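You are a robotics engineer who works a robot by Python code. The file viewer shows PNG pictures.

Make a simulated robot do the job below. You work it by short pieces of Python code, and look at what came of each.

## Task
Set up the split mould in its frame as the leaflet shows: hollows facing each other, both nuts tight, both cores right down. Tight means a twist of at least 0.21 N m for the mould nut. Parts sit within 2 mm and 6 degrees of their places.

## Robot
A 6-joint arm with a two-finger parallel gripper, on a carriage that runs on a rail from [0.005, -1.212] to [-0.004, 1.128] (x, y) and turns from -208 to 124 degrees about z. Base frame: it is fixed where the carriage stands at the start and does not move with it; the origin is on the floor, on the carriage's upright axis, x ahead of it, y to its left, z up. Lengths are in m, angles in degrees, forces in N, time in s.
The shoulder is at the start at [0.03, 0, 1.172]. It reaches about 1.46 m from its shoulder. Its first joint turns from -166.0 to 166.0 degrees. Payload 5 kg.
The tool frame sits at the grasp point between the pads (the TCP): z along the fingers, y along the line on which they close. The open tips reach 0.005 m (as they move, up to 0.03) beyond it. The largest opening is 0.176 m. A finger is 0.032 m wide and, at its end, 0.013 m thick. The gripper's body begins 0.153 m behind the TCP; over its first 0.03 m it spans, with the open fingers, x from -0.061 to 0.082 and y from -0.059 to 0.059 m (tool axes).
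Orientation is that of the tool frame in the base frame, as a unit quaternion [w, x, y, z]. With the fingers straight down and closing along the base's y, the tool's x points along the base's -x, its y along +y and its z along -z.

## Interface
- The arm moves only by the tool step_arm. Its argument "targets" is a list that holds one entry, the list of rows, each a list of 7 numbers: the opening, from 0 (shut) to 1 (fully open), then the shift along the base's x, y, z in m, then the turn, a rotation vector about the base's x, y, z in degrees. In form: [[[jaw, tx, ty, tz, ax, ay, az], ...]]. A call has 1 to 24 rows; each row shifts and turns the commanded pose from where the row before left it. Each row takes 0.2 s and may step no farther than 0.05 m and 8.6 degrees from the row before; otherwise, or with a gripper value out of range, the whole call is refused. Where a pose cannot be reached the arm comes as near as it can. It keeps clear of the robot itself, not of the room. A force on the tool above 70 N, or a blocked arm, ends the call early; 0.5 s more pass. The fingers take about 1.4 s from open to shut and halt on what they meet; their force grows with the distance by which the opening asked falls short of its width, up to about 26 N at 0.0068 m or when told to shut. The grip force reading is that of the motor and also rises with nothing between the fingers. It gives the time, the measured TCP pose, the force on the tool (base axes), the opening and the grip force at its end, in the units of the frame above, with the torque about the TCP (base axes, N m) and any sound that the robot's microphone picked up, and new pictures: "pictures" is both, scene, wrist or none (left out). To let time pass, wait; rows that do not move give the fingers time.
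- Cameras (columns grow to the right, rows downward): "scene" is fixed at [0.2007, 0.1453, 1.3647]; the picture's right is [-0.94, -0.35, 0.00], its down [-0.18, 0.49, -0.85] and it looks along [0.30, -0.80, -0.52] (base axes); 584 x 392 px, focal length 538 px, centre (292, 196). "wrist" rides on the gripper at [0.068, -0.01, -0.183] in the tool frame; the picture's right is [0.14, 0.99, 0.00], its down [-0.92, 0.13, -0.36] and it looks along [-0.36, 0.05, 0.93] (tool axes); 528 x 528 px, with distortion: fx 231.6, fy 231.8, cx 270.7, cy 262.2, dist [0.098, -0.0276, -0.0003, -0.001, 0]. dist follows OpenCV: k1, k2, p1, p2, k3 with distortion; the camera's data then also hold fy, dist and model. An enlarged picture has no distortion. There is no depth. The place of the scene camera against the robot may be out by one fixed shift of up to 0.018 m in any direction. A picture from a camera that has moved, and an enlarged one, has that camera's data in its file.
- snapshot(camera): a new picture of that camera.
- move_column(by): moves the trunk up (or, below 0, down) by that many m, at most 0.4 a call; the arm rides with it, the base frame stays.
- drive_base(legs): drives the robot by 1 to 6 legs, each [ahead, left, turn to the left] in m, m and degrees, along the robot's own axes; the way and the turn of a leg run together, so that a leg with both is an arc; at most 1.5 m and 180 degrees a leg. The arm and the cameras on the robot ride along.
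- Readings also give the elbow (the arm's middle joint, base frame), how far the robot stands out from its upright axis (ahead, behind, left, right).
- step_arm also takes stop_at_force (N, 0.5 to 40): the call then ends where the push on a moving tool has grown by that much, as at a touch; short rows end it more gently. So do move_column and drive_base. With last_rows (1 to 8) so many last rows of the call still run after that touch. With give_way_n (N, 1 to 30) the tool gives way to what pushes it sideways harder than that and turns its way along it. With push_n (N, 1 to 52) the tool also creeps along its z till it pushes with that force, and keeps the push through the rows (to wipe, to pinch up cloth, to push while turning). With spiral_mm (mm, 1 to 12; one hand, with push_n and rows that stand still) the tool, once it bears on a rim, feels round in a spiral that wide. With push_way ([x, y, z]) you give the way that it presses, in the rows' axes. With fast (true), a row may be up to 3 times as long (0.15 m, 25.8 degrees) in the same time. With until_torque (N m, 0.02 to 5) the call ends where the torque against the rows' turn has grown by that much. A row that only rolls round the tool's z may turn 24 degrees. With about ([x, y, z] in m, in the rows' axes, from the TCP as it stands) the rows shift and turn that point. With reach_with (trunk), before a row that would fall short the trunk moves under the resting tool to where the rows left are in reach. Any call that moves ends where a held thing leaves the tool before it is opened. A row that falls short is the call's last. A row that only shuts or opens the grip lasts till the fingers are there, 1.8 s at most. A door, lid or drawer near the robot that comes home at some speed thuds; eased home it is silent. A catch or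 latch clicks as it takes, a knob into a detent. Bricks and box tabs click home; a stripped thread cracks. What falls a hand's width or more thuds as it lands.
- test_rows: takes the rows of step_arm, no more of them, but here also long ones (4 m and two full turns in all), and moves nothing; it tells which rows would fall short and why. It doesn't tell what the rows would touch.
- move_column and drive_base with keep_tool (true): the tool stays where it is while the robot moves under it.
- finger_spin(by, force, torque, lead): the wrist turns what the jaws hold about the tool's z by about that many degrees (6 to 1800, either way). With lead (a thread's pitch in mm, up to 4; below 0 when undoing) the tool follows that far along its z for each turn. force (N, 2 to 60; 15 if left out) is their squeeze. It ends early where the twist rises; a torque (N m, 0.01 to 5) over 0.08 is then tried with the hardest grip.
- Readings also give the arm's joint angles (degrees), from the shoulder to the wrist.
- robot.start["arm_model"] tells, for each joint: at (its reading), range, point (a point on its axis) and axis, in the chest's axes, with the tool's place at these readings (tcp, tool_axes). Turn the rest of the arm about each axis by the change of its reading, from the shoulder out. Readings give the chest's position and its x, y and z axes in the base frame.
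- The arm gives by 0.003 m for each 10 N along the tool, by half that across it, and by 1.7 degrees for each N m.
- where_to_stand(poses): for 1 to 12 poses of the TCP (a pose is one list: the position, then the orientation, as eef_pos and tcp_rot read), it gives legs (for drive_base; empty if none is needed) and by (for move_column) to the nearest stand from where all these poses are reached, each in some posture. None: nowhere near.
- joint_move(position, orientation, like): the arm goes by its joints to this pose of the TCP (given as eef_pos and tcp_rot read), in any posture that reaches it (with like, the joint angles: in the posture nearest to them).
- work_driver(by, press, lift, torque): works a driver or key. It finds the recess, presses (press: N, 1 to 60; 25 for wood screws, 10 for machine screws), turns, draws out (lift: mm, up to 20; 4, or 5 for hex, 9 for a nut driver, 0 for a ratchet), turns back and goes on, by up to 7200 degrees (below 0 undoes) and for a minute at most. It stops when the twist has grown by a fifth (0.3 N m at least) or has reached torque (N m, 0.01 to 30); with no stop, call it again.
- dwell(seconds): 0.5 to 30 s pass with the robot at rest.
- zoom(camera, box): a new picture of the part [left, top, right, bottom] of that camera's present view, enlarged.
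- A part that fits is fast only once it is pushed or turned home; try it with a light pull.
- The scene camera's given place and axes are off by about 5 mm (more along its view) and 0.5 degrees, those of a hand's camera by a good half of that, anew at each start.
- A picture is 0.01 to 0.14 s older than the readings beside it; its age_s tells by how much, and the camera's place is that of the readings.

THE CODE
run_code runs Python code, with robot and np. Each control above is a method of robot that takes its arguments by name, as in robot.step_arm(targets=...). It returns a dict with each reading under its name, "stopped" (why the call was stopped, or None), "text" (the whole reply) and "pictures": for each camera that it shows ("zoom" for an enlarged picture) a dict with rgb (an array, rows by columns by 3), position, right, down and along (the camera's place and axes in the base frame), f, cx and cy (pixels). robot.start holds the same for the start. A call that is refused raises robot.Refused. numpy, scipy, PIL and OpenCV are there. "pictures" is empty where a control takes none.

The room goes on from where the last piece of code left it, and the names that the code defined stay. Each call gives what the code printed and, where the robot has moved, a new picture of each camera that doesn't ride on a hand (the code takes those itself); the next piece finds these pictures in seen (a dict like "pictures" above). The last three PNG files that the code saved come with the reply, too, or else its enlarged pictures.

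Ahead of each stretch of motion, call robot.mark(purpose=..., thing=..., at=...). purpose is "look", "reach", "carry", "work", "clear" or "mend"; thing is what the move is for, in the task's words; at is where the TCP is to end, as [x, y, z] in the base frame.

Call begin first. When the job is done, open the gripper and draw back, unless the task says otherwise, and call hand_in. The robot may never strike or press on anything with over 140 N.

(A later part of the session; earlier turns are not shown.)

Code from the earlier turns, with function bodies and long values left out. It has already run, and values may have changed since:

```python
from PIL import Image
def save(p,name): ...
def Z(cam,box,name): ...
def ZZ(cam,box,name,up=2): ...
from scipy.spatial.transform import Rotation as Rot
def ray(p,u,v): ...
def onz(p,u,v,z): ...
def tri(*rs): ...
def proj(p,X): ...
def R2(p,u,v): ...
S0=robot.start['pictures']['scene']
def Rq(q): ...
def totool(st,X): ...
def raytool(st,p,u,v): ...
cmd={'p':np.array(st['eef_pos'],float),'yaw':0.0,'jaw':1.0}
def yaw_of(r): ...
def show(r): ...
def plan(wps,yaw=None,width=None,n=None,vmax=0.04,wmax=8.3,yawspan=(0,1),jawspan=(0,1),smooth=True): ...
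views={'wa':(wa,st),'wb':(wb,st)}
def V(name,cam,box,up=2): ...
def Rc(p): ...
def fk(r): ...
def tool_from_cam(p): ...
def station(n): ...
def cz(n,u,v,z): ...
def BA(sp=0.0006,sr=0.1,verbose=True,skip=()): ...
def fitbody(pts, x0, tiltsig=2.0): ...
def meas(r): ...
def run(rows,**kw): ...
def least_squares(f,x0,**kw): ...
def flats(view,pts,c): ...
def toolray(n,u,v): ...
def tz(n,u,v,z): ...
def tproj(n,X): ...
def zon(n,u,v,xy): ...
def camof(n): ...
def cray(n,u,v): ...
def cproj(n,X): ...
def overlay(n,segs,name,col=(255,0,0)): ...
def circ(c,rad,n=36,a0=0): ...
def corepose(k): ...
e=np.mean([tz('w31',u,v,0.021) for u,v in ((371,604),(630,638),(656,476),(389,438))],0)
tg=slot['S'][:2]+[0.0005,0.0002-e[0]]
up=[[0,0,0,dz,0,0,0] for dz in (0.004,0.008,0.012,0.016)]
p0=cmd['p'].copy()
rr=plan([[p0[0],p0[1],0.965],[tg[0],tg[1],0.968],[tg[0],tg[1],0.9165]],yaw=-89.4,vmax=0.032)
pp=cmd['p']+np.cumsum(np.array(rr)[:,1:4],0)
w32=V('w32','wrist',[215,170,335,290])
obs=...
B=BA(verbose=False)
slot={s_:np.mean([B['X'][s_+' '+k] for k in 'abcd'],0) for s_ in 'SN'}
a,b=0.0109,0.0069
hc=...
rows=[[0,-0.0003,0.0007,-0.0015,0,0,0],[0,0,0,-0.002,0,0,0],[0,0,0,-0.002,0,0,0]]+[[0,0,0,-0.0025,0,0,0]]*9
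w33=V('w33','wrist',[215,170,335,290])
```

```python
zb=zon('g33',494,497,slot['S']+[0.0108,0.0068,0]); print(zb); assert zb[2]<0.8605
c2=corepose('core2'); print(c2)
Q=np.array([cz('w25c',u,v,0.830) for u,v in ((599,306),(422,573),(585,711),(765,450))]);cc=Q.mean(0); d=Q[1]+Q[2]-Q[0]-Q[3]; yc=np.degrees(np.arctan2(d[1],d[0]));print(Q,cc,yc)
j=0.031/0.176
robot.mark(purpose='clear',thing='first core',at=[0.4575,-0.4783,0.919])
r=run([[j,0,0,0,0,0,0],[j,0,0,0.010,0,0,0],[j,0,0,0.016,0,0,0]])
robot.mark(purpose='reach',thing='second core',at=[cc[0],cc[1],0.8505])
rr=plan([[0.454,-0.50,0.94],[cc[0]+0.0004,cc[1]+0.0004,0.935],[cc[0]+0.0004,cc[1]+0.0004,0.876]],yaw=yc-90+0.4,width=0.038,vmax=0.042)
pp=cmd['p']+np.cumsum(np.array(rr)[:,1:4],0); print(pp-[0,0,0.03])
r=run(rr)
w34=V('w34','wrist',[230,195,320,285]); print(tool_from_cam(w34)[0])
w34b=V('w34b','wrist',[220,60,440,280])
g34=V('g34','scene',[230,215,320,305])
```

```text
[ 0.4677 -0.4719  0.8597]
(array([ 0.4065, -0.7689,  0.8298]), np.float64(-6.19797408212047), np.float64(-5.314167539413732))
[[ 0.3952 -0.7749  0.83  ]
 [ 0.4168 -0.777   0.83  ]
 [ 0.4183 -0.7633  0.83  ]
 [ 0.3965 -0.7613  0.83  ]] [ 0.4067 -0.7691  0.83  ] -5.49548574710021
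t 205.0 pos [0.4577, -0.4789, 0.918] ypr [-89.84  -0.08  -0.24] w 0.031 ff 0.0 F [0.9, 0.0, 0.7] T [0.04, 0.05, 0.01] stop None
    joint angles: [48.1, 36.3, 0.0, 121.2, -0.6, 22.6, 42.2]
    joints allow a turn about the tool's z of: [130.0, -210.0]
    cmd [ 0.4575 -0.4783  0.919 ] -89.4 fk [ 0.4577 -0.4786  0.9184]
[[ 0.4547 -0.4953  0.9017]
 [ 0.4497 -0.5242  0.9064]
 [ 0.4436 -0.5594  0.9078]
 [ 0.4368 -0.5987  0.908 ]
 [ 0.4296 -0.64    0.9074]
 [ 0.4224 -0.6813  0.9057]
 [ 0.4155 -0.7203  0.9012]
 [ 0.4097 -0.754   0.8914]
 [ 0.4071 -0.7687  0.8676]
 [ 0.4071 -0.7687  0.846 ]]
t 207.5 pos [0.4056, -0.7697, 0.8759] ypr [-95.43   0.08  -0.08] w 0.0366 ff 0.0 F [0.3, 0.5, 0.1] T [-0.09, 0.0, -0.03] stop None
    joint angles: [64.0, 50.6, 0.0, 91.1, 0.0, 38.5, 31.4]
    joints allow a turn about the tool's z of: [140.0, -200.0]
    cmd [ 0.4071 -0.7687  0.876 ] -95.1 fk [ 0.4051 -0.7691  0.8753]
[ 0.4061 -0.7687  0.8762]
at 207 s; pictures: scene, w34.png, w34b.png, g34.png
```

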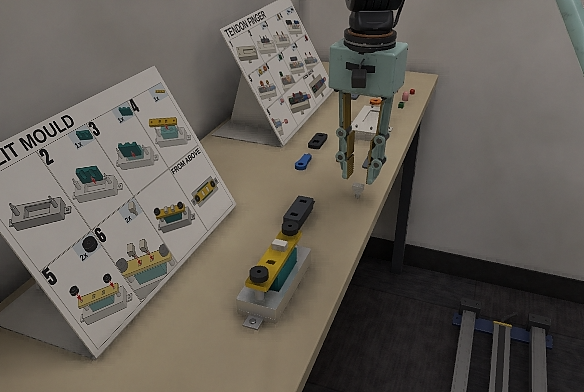

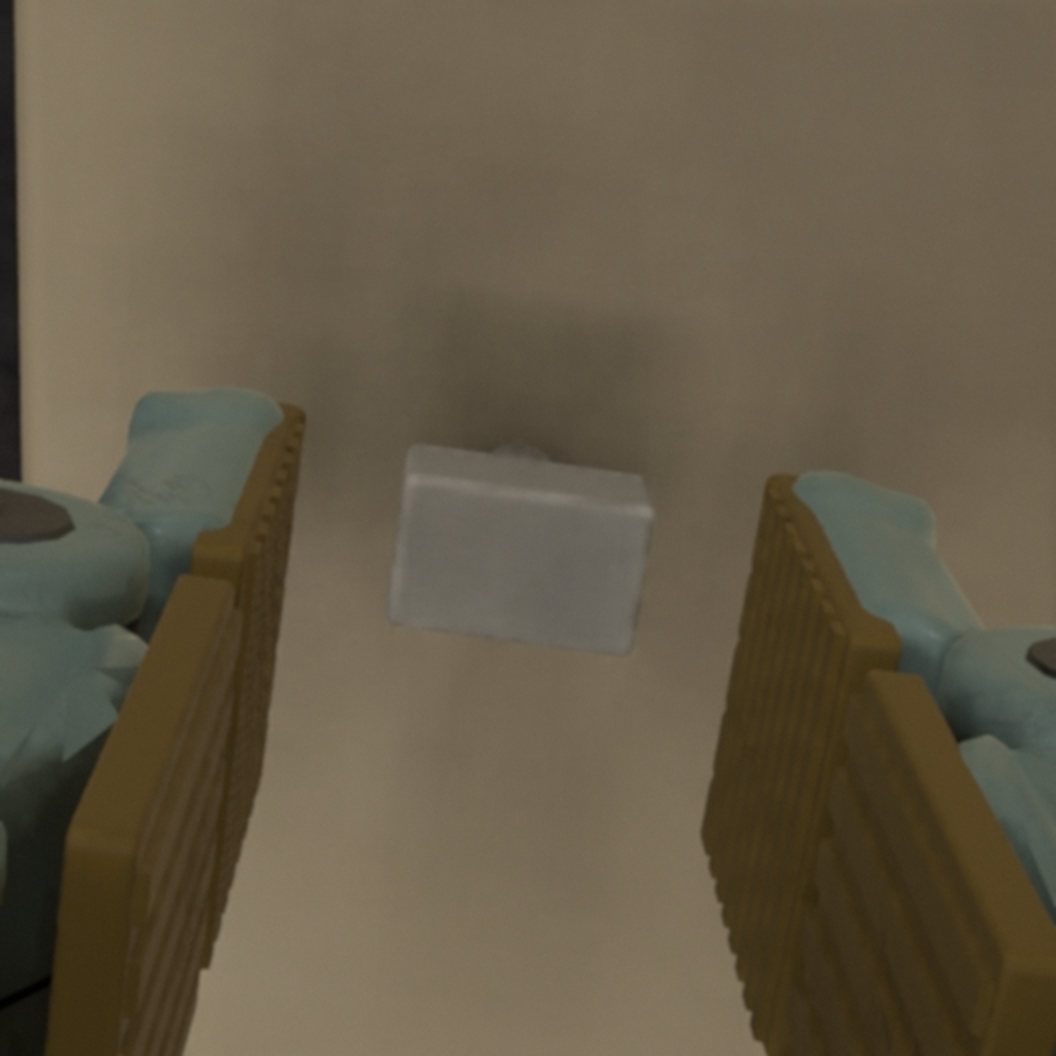

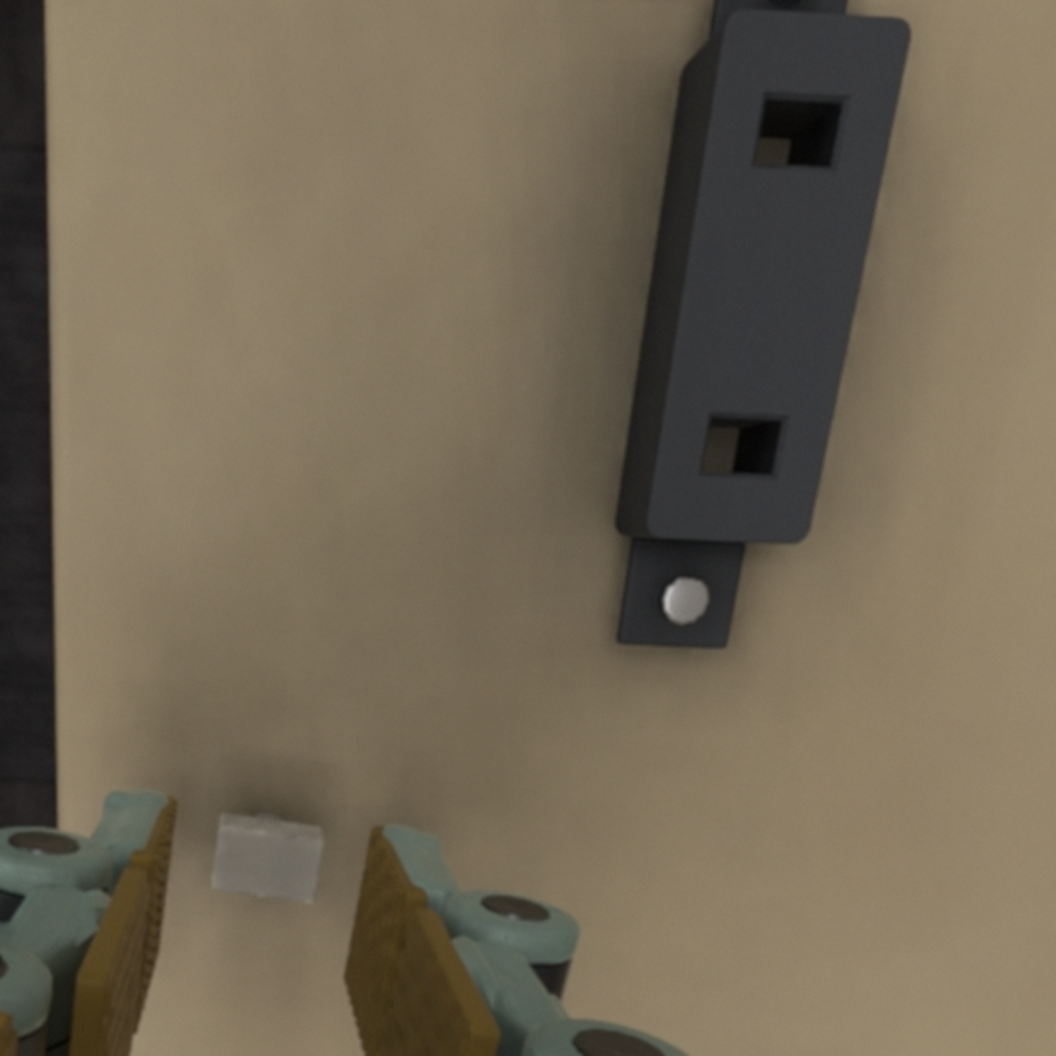

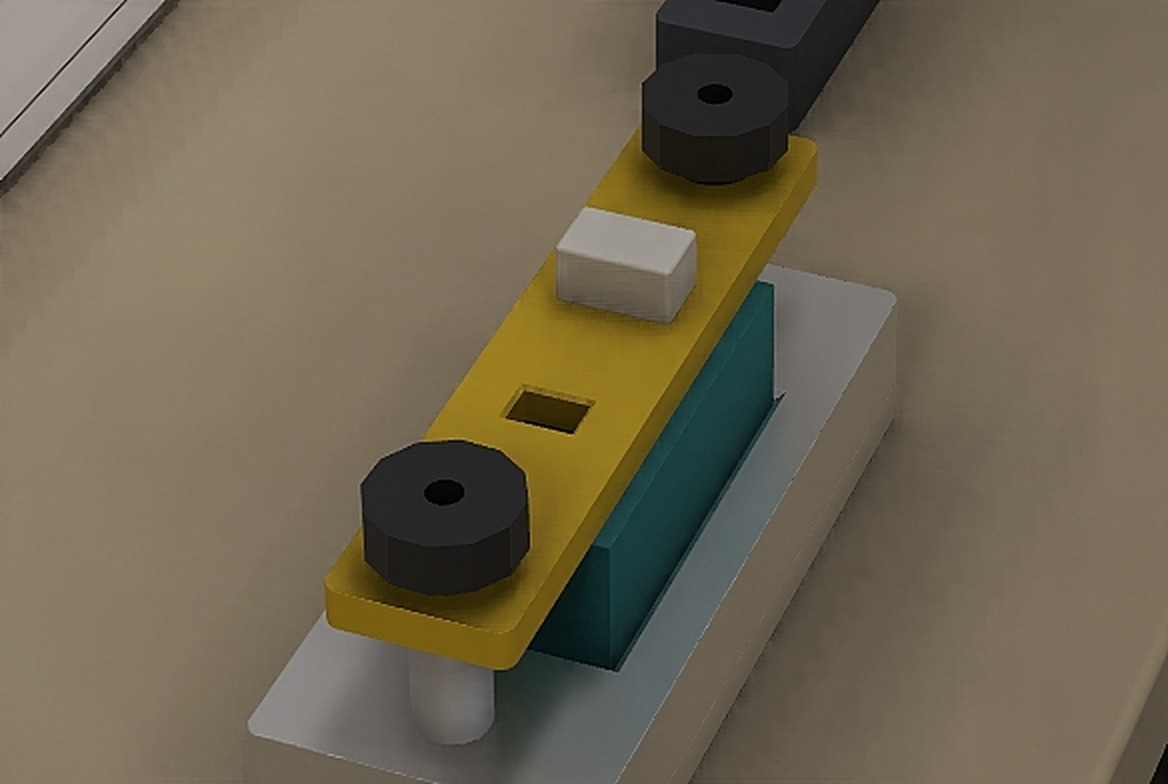

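```python
Q=np.array([tz('w34',u,v,0.8758-0.830) for u,v in ((387,623),(631,658),(656,510),(403,475))]); e=Q.mean(0); print(Q,e)
dl=Rq(r['tcp_rot']).apply([e[0],e[1],0]); print(dl)
rows=plan([[cmd['p'][0]+dl[0],cmd['p'][1]+dl[1],0.8503]],width=0.028,vmax=0.009)
r=run(rows)
w35=V('w35','wrist',[230,205,320,295]); print(tool_from_cam(w35)[0],tproj('w35',[0,0,0.0205]))
g35=V('g35','scene',[315,155,405,225])
```

```text
[[-0.0062 -0.0098  0.0458]
 [-0.0063  0.0119  0.0458]
 [ 0.0073  0.0119  0.0458]
 [ 0.0073 -0.0102  0.0458]] [0.0005 0.001  0.0458]
[ 0.001   0.0005 -0.    ]
t 208.6 pos [0.4062, -0.7692, 0.8493] ypr [-95.43   0.08  -0.08] w 0.0275 ff 0.1 F [0.0, -0.1, 0.5] T [0.06, 0.0, -0.02] stop None
    joint angles: [63.9, 52.3, 0.0, 91.1, -0.1, 36.8, 31.6]
    joints allow a turn about the tool's z of: [140.0, -200.0]
    cmd [ 0.4081 -0.7683  0.8503] -95.1 fk [ 0.4067 -0.7696  0.8497]
[ 0.4074 -0.77    0.8501] [[511.2925 550.3263]]
at 209 s; pictures: scene, w35.png, g35.png
```

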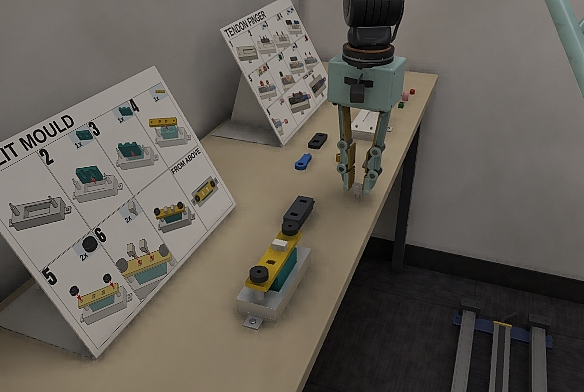

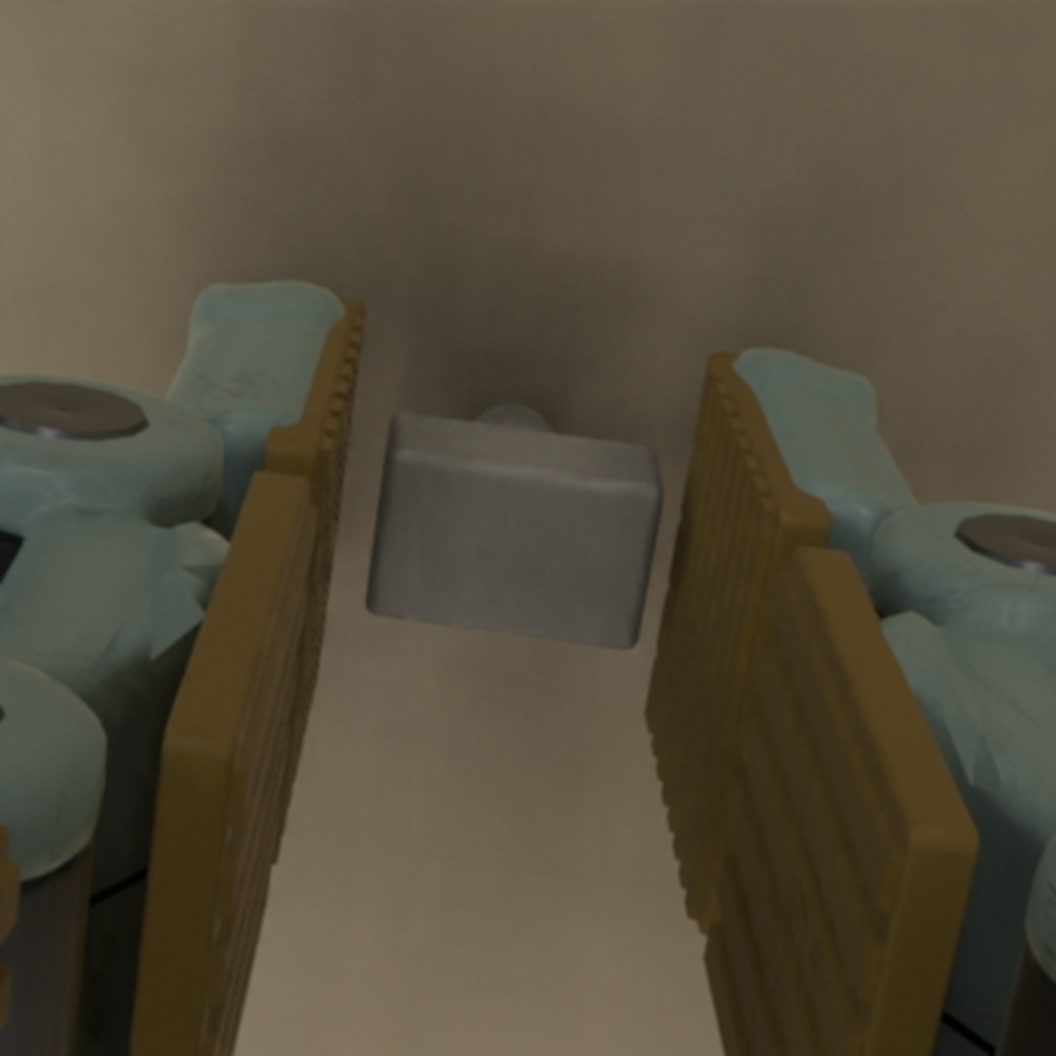

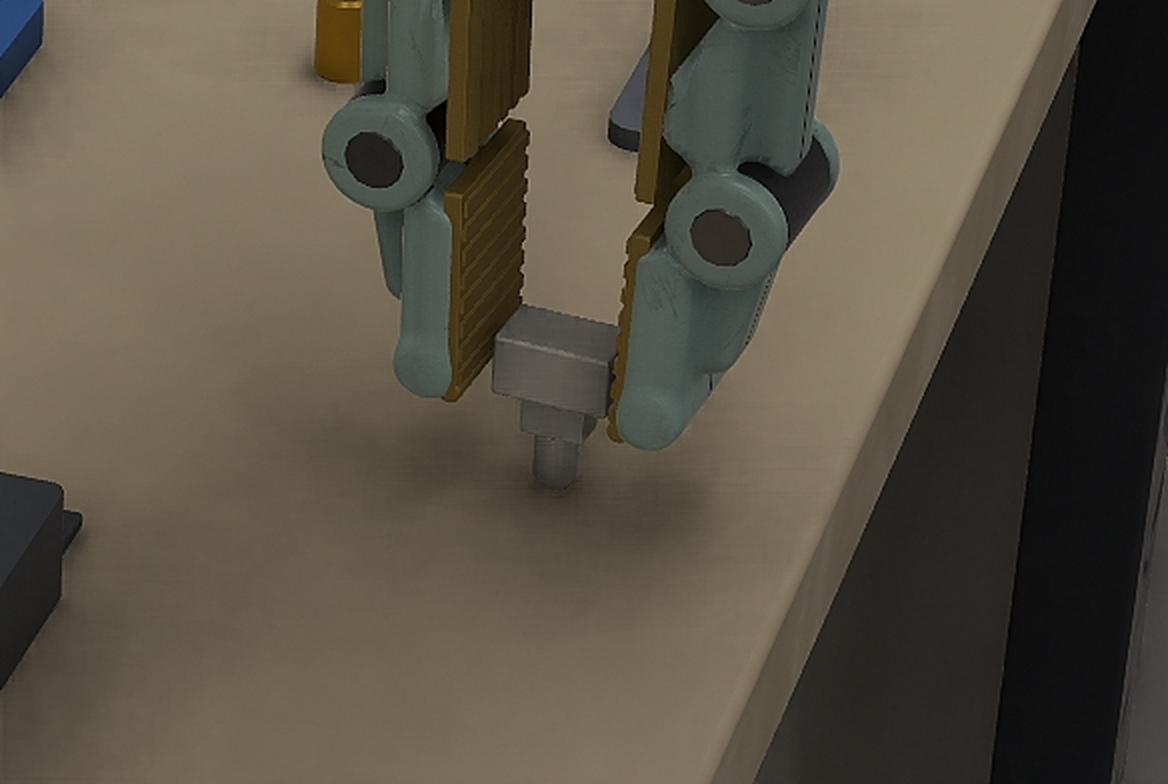

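```python
r=run([[0,0,0,0,0,0,0]])
w36=V('w36','wrist',[230,205,320,295])
assert 0.021<r['gripper_width']<0.0232
tg=slot['N'][:2]+[0.0002,0.0002]
robot.mark(purpose='carry',thing='second core',at=[tg[0],tg[1],0.892])
rr=plan([[cmd['p'][0],cmd['p'][1]+0.004,0.96],[tg[0],tg[1],0.975],[tg[0],tg[1],0.935],[tg[0],tg[1],0.9155]],yaw=-89.4,vmax=0.042)
pp=cmd['p']+np.cumsum(np.array(rr)[:,1:4],0); print(pp-[0,0,0.051])
r=run(rr)
w37=V('w37','wrist',[205,170,345,310]); print(tool_from_cam(w37)[0])
g37=V('g37','scene',[230,215,320,285])
```

```text
t 209.2 pos [0.4062, -0.7693, 0.8497] ypr [-95.35  -0.32   0.02] w 0.022 ff 25.5 F [-0.1, 0.8, 0.8] T [-0.01, 0.0, 0.0] stop None
    mean force: [-0.11, -0.43, -0.43]
    joint angles: [63.9, 52.1, 0.0, 91.6, -0.2, 36.0, 31.7]
    joints allow a turn about the tool's z of: [140.0, -200.0]
    cmd [ 0.4081 -0.7683  0.8503] -95.1 fk [ 0.4062 -0.7695  0.85  ]
[[ 0.4081 -0.7676  0.8186]
 [ 0.4081 -0.7666  0.8438]
 [ 0.4093 -0.7577  0.8722]
 [ 0.413  -0.7326  0.8941]
 [ 0.4183 -0.6977  0.9052]
 [ 0.4241 -0.6598  0.912 ]
 [ 0.4301 -0.6205  0.9157]
 [ 0.4361 -0.581   0.9175]
 [ 0.442  -0.5425  0.9185]
 [ 0.4476 -0.5059  0.9183]
 [ 0.4528 -0.4723  0.9163]
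 [ 0.4571 -0.4441  0.9081]
 [ 0.4574 -0.4421  0.8838]
 [ 0.4574 -0.4421  0.8645]]
t 212.5 pos [0.4576, -0.444, 0.9152] ypr [-89.43   0.08  -0.24] w 0.022 ff 25.1 F [-0.2, 0.4, 0.5] T [0.02, -0.04, 0.0] stop None
    joint angles: [46.0, 35.5, 0.0, 124.6, -0.1, 20.1, 43.6]
    joints allow a turn about the tool's z of: [130.0, -210.0]
    cmd [ 0.4574 -0.4421  0.9155] -89.4 fk [ 0.4569 -0.4422  0.9146]
[ 0.4579 -0.4434  0.9159]
at 212 s; pictures: scene, w36.png, w37.png, g37.png
```

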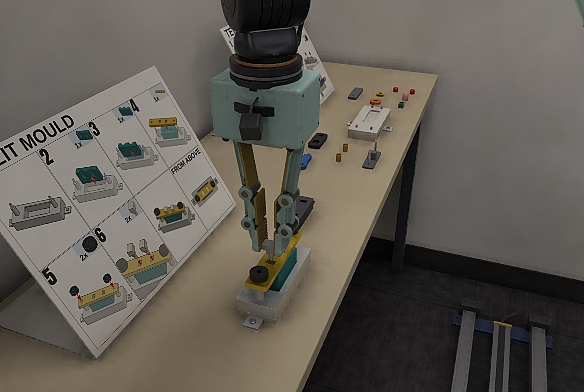

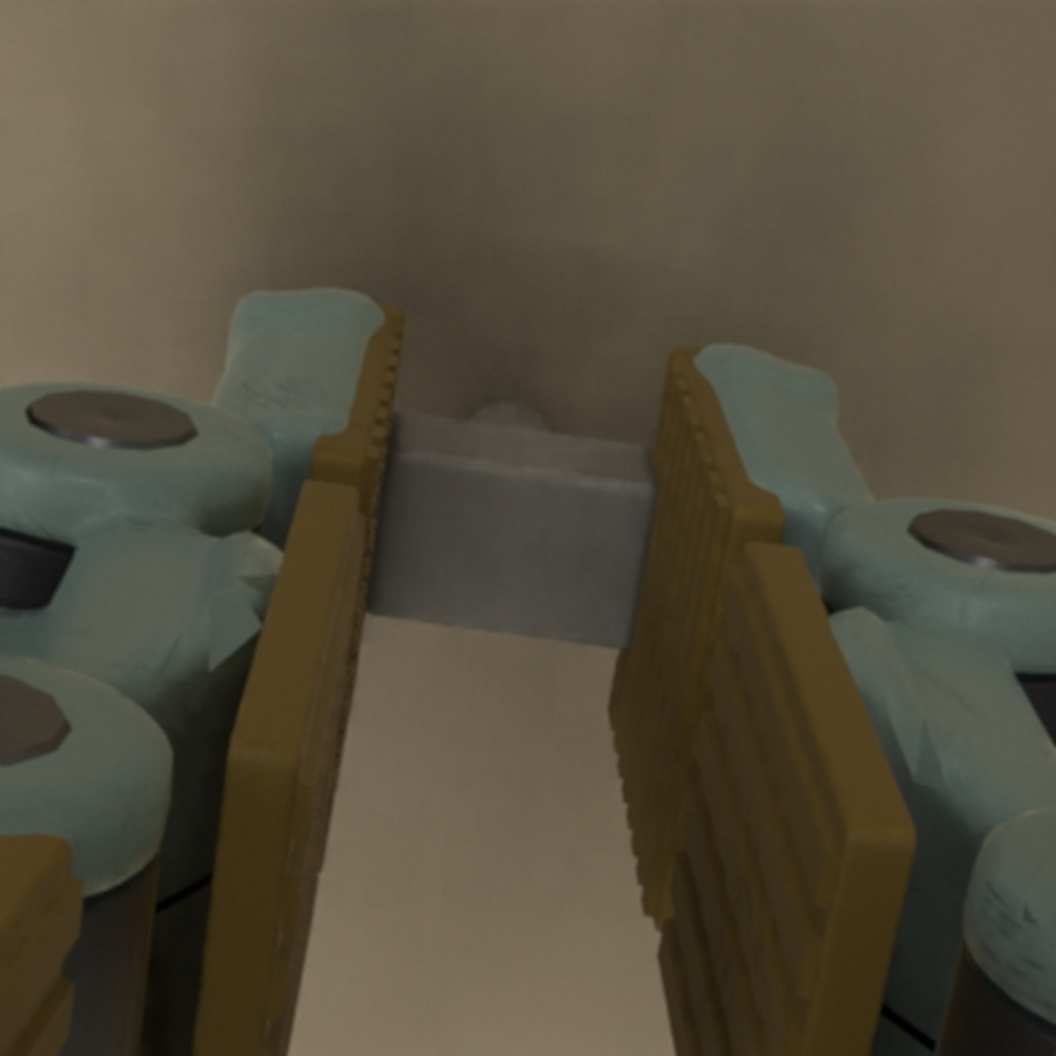

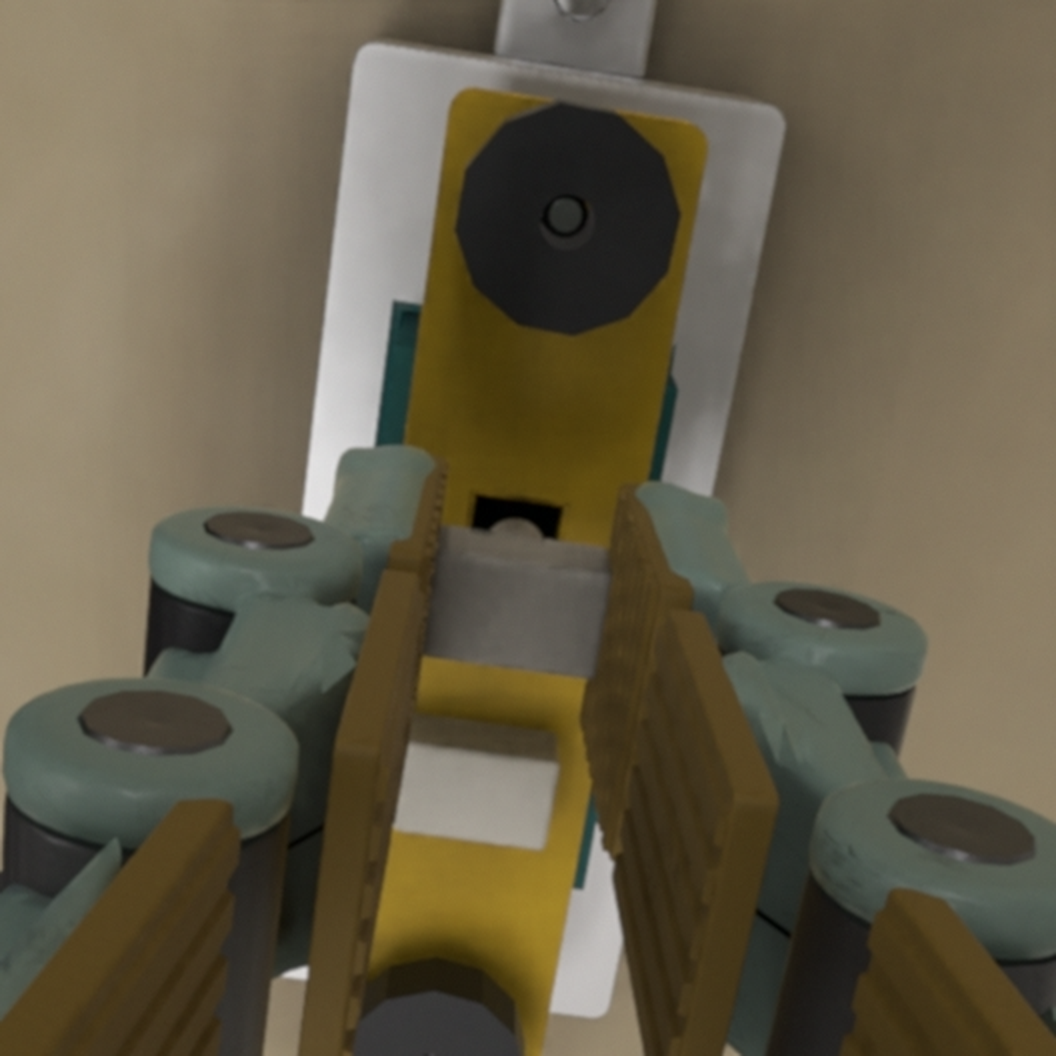

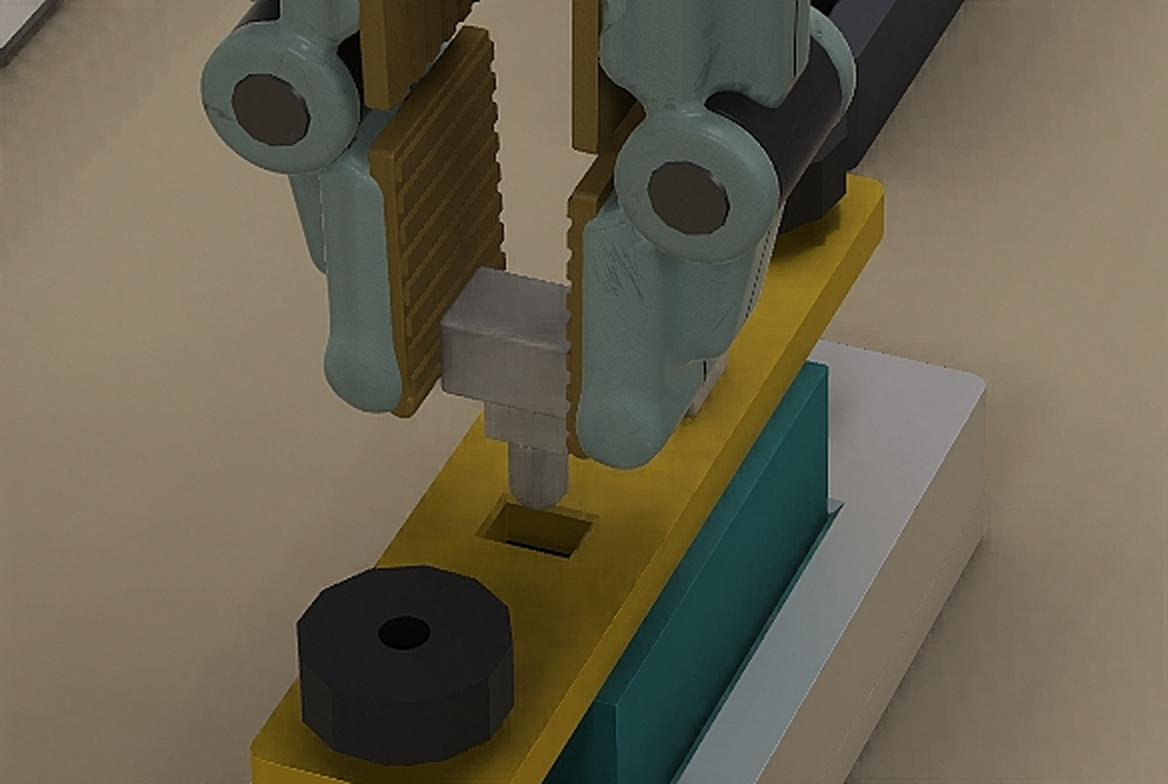

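```python
obs+=[('stud near(+y) tip','w37',565,214),('pocket -x+y','w37',393,300),('N c','w37',469,487),('N d','w37',569,501),('H1 +x-y','w37',584,889),('nutN top','w37',567,221)]
B=BA(verbose=False)
slot={s_:np.mean([B['X'][s_+' '+k] for k in 'abcd'],0) for s_ in 'SN'}; print(slot)
hc=fitbody([((-a,-b,0),'w37',423,656),((a,-b,0),'w37',592,678),((a,b,-0.012),'w37',609,548),((-a,b,-0.012),'w37',440,526),((a,b,0),'g37',442,320),((a,-b,0),'g37',481,266),((a,b,-0.012),'g37',442,391),((0.006,0.004,-0.020),'g37',485,438)],[0.4573,-0.4425,0.895,0],tiltsig=0.3)
off=hc[:3]+Rot.from_rotvec(np.radians([hc[4],hc[5],0])).apply([0,0,-0.02])-slot['N']; print(off)
assert np.linalg.norm(off[:2])<0.002
rows=[[0,-off[0],-0.85*off[1],-0.0015,0,0,0],[0,0,0,-0.002,0,0,0],[0,0,0,-0.002,0,0,0]]+[[0,0,0,-0.0025,0,0,0]]*10
r=run(rows,stop_at_force=7)
w38=V('w38','wrist',[205,170,345,310]); print(tool_from_cam(w38)[0])
g38=V('g38','scene',[230,215,320,285])
```

```text
cost 168.9 rms 0.64 mount [ 0.53 -2.39  0.09] [ 0.08 -0.1  -0.27] scene [-2.71  2.96 -4.79] [-0.42 -0.06  0.58]
209.2 [ 0.4068 -0.7697  0.85  ] [-0. -0.  0.] [ 0.  0. -0.] w 0.022 tip 0.029
212.5 [ 0.4574 -0.4432  0.915 ] [-0.05 -0.   -0.21] [ 0.01  0.01 -0.02] w 0.022 tip 0.029
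  big ('core1 -x+y', 'wb', 639, 657) [-1.2 -2.5]
{'S': array([ 0.4572, -0.4786,  0.8595]), 'N': array([ 0.4571, -0.4423,  0.8594])}
fit [ 0.4572 -0.4436  0.8944  0.4182 -0.0405 -0.4078] res [-4.1  1.5  1.9  4.1 -1.1  0.  -2.2 -2.4 -3.3  0.8 -1.2 -2.5 -1.4  3.5
 -0.6  0.7]
[ 0.0002 -0.0013  0.0149]
t 215.6 pos [0.457, -0.4423, 0.8911] ypr [-89.51  -0.08  -0.08] w 0.022 ff 26.1 F [0.6, 0.4, 0.4] T [0.0, 0.03, 0.02] stop stopped in row 13: the force on the tool changed by as much as was asked; the commanded pose now lies on the row's line, as far along as the tool got
    joint angles: [45.9, 37.5, 0.0, 125.2, -0.4, 17.3, 43.9]
    joints allow a turn about the tool's z of: [130.0, -210.0]
    stopped in row 13: the force on the tool changed by as much as was asked; the commanded pose now lies on the row's line, as far along as the tool got
    cmd [ 0.4572 -0.441   0.8911] -89.4 fk [ 0.4567 -0.4412  0.8911]
[ 0.4584 -0.442   0.8913]
at 216 s; pictures: scene, w38.png, g38.png
```

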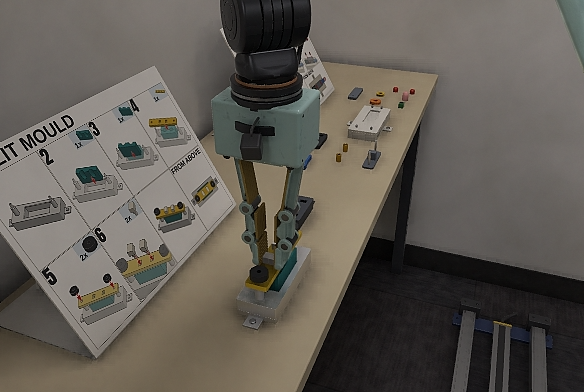

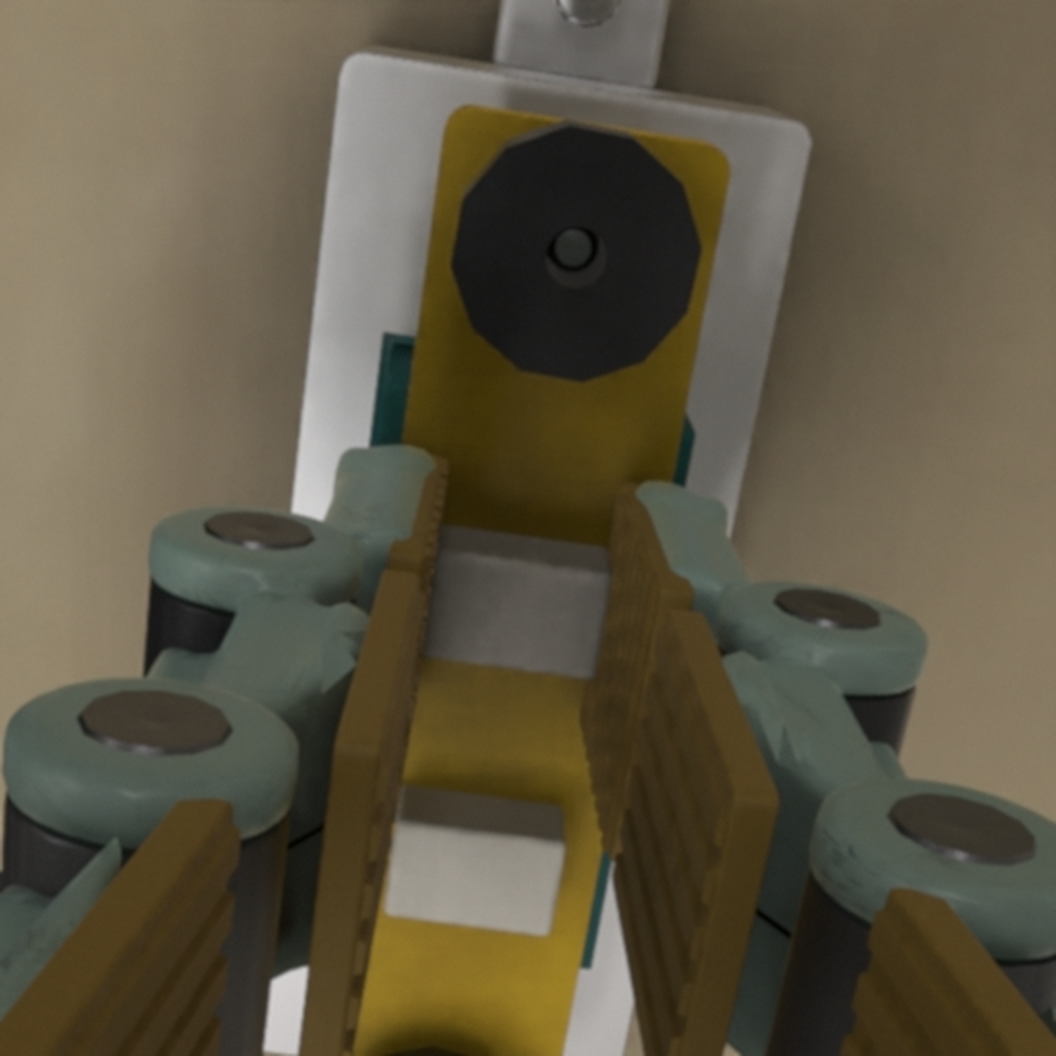

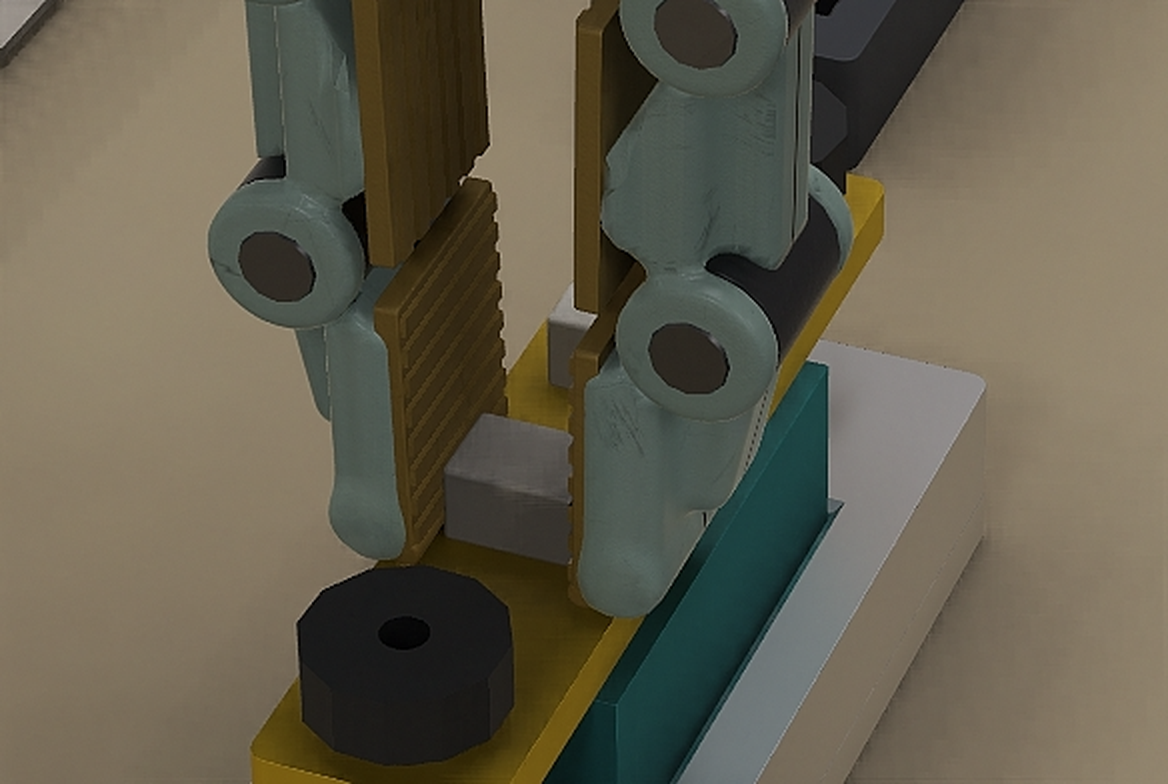

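```python
zb=zon('g38',446,538,slot['N']+[0.0108,0.0068,0]); print(zb); assert zb[2]<0.8605
robot.mark(purpose='clear',thing='second core',at=[0.44,-0.46,1.0])
j=0.031/0.176
cmd['jaw']=j
rr=plan([[0.4572,-0.441,0.96],[0.44,-0.46,1.0]],width=0.09,vmax=0.026,jawspan=(0.3,1))
r=run([[j,0,0,0,0,0,0]]+rr)
w39=V('w39','wrist',[225,150,365,290])
g39=V('g39','scene',[230,215,320,305])
```

```text
[ 0.4676 -0.4357  0.8594]
t 217.7 pos [0.4391, -0.4604, 0.9999] ypr [-89.51   0.16   0.  ] w 0.0899 ff 0.1 F [0.0, 0.3, -0.1] T [0.03, 0.06, 0.0] stop None
    joint angles: [48.5, 28.5, 0.0, 122.5, 0.1, 29.1, 40.9]
    joints allow a turn about the tool's z of: [130.0, -210.0]
    cmd [ 0.44 -0.46  1.  ] -89.4 fk [ 0.4387 -0.4612  0.9987]
at 218 s; pictures: scene, w39.png, g39.png
```

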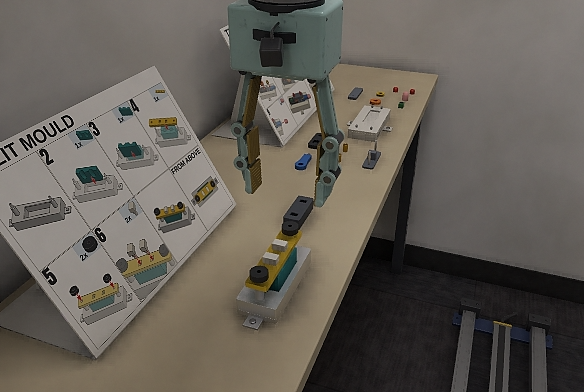

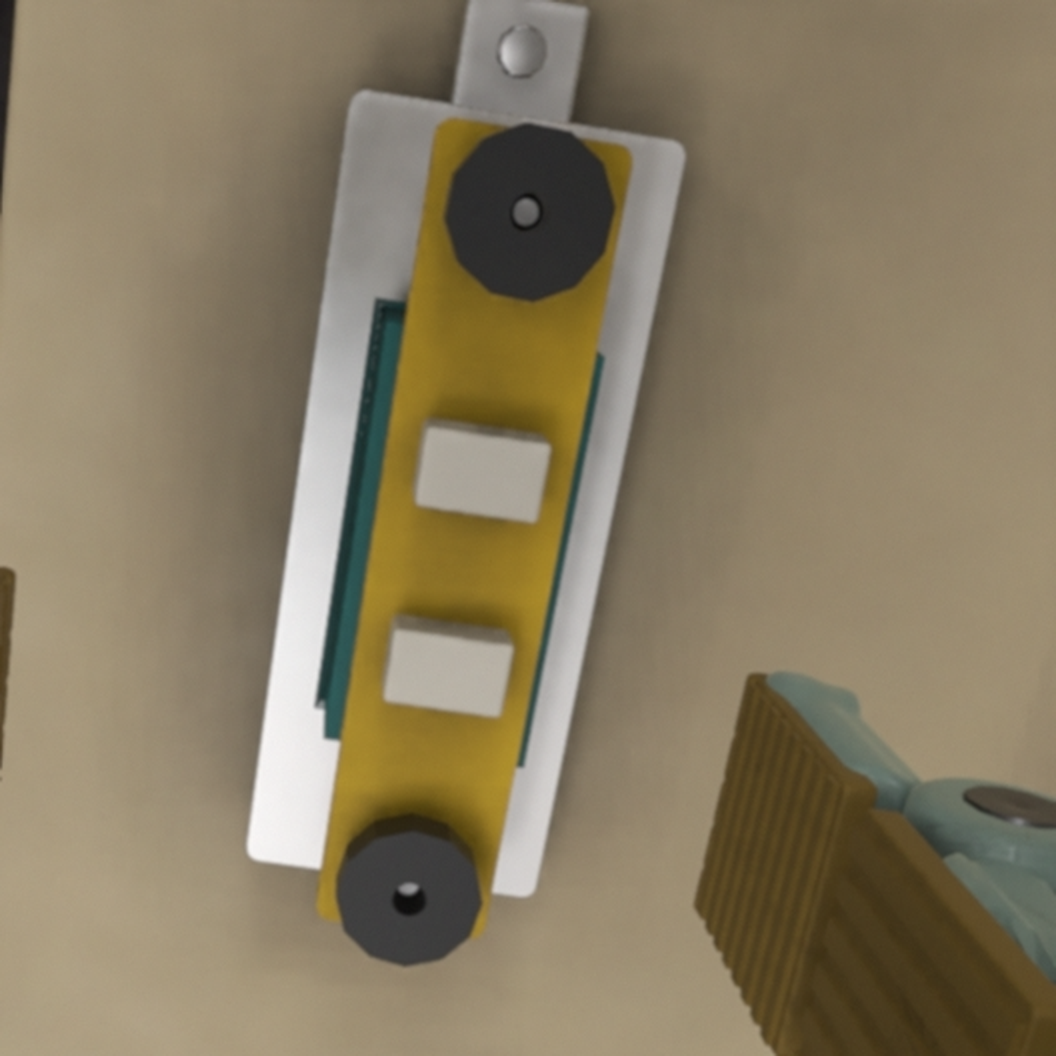

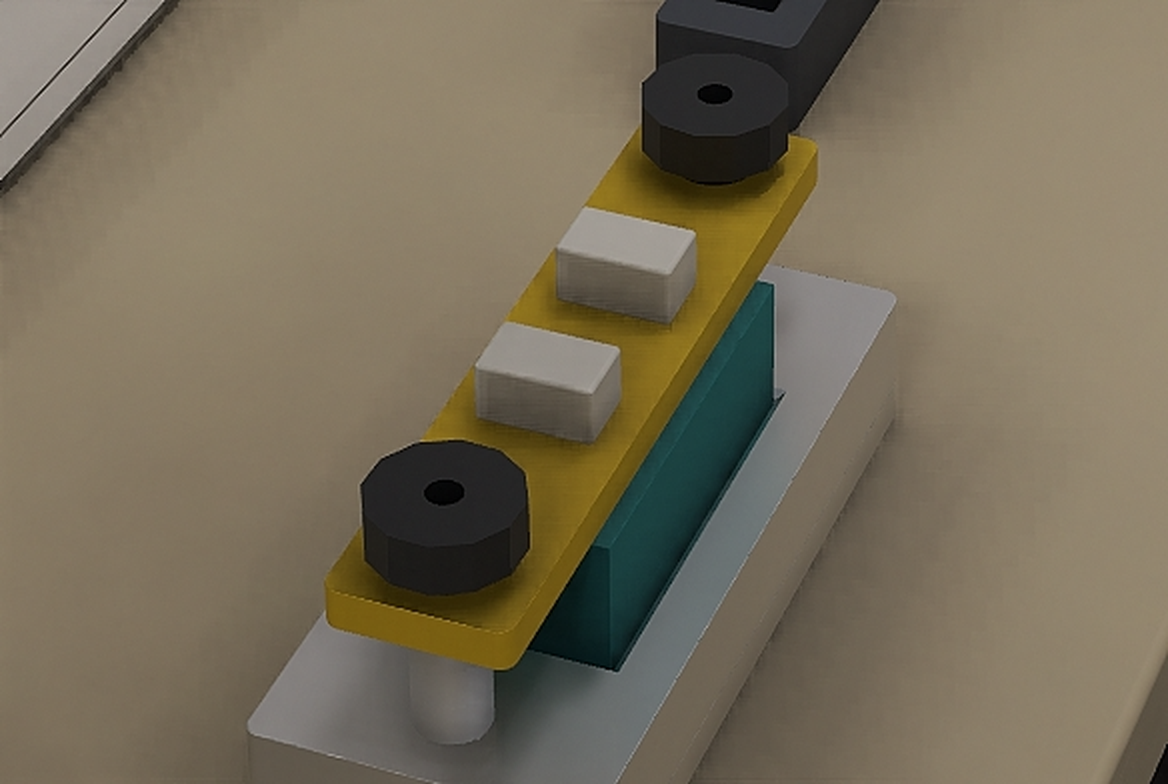

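```python
B=BA(verbose=False)
def ang(view,pts,cpx):
    c=cz(view,*cpx,0.8746); return flats(view,pts,c)
print('N then',ang('w24',[(333,582),(369,663),(441,716),(532,725),(617,692),(686,539),(342,497)],(509,562)))
print('N now',ang('w39',[(445,214),(453,256),(486,288),(530,302),(572,288),(604,252),(615,209),(534,122)],(530,213)))
print('S then',ang('w29',[(336,582),(376,660),(450,709),(542,715),(622,679),(686,523)],(510,553)))
print('S now',ang('w39',[(335,895),(343,930),(369,956),(405,966),(443,958),(472,935),(483,901)],(409,899)))
now=robot.snapshot(camera='scene')['pictures']['scene']['rgb']
Image.fromarray(np.hstack([S0['rgb'],now]).astype(np.uint8)).resize((1752,588),Image.LANCZOS).save('cmp.png')
```

```text
cost 168.9 rms 0.64 mount [ 0.53 -2.39  0.09] [ 0.08 -0.1  -0.27] scene [-2.71  2.96 -4.79] [-0.42 -0.06  0.58]
215.6 [ 0.4574 -0.4418  0.8912] [ 0. -0.  0.] [0. 0. 0.] w 0.022 tip 0.029
217.7 [ 0.4394 -0.4609  0.999 ] [-0.  0.  0.] [0. 0. 0.] w 0.0899 tip 0.029
  big ('core1 -x+y', 'wb', 639, 657) [-1.2 -2.5]
[0.014  0.014  0.0141 0.014  0.014  0.014  0.0141] [11.9114 12.4362 12.5717 12.9362 13.4478 12.882  12.7858]
N then 27.710280670346265
[0.0139 0.0142 0.0136 0.014  0.0139 0.0138 0.0139 0.0138] [ 9.3111  6.9189  8.3638 10.8276 10.948  12.6716 11.2202  8.1576]
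N now 24.804736705389196
[0.0139 0.0139 0.0141 0.014  0.0139 0.014 ] [5.7638 5.9803 5.8871 6.4924 5.9273 5.9862]
S then 21.006069563626884
[0.014  0.014  0.014  0.014  0.014  0.0142 0.014 ] [5.3463 5.9001 6.3587 6.2612 7.1794 7.0532 7.0245]
S now 21.44692839627346
at 218 s; pictures: cmp.png
```

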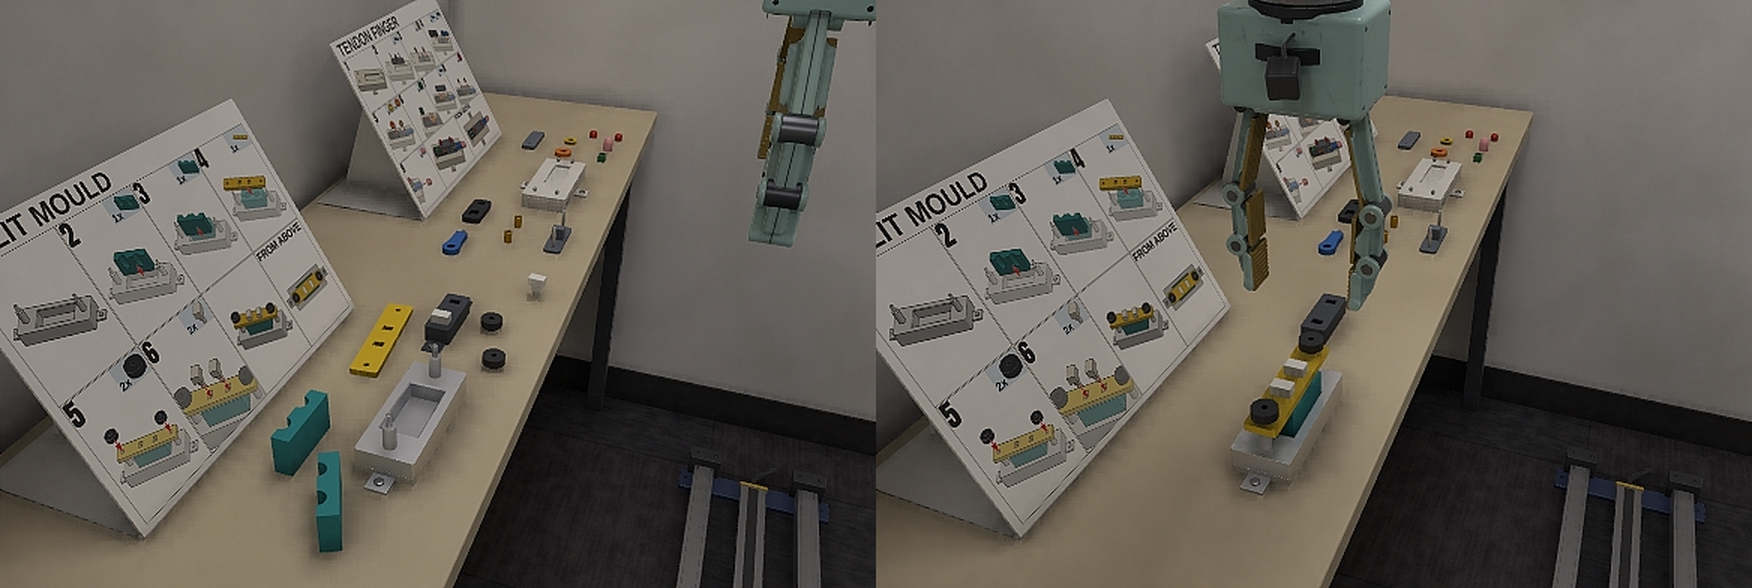

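```python
print('N',ang('w38',[(451,260),(468,321),(518,368),(582,382),(643,363),(686,314),(702,249),(684,184)],(576,256)))
A_=np.asarray(views['g25'][0]['rgb'])[210:305,170:275];B_=np.asarray(views['g39'][0]['rgb'])[210:305,170:275]
im=np.hstack([A_,B_]); im=(255*(im/255.)**0.5).astype(np.uint8)
Image.fromarray(im).resize((1260,570),Image.LANCZOS).save('cmp.png')
```

```text
[0.0138 0.0139 0.0139 0.014  0.0142 0.0139 0.0139 0.0139] [10.5853  9.5508 11.6578 12.5032 12.0375 11.6704 11.9066 12.2141]
N 26.522058759998544
at 218 s; pictures: cmp.png
```

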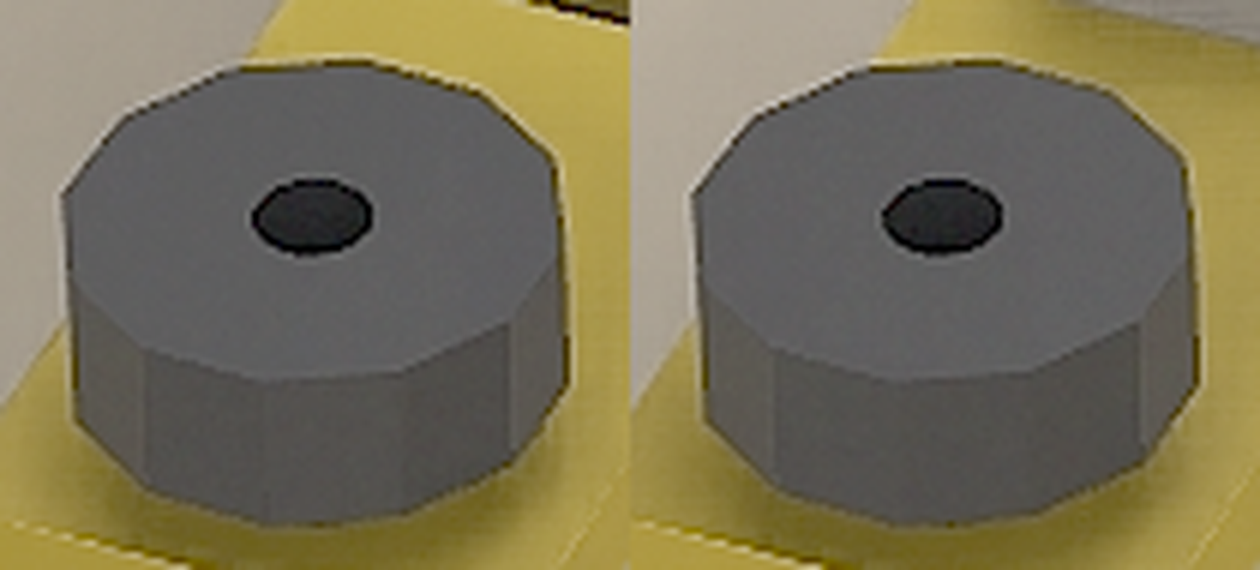

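Request:
hand_in()

```text
Handed in.
```

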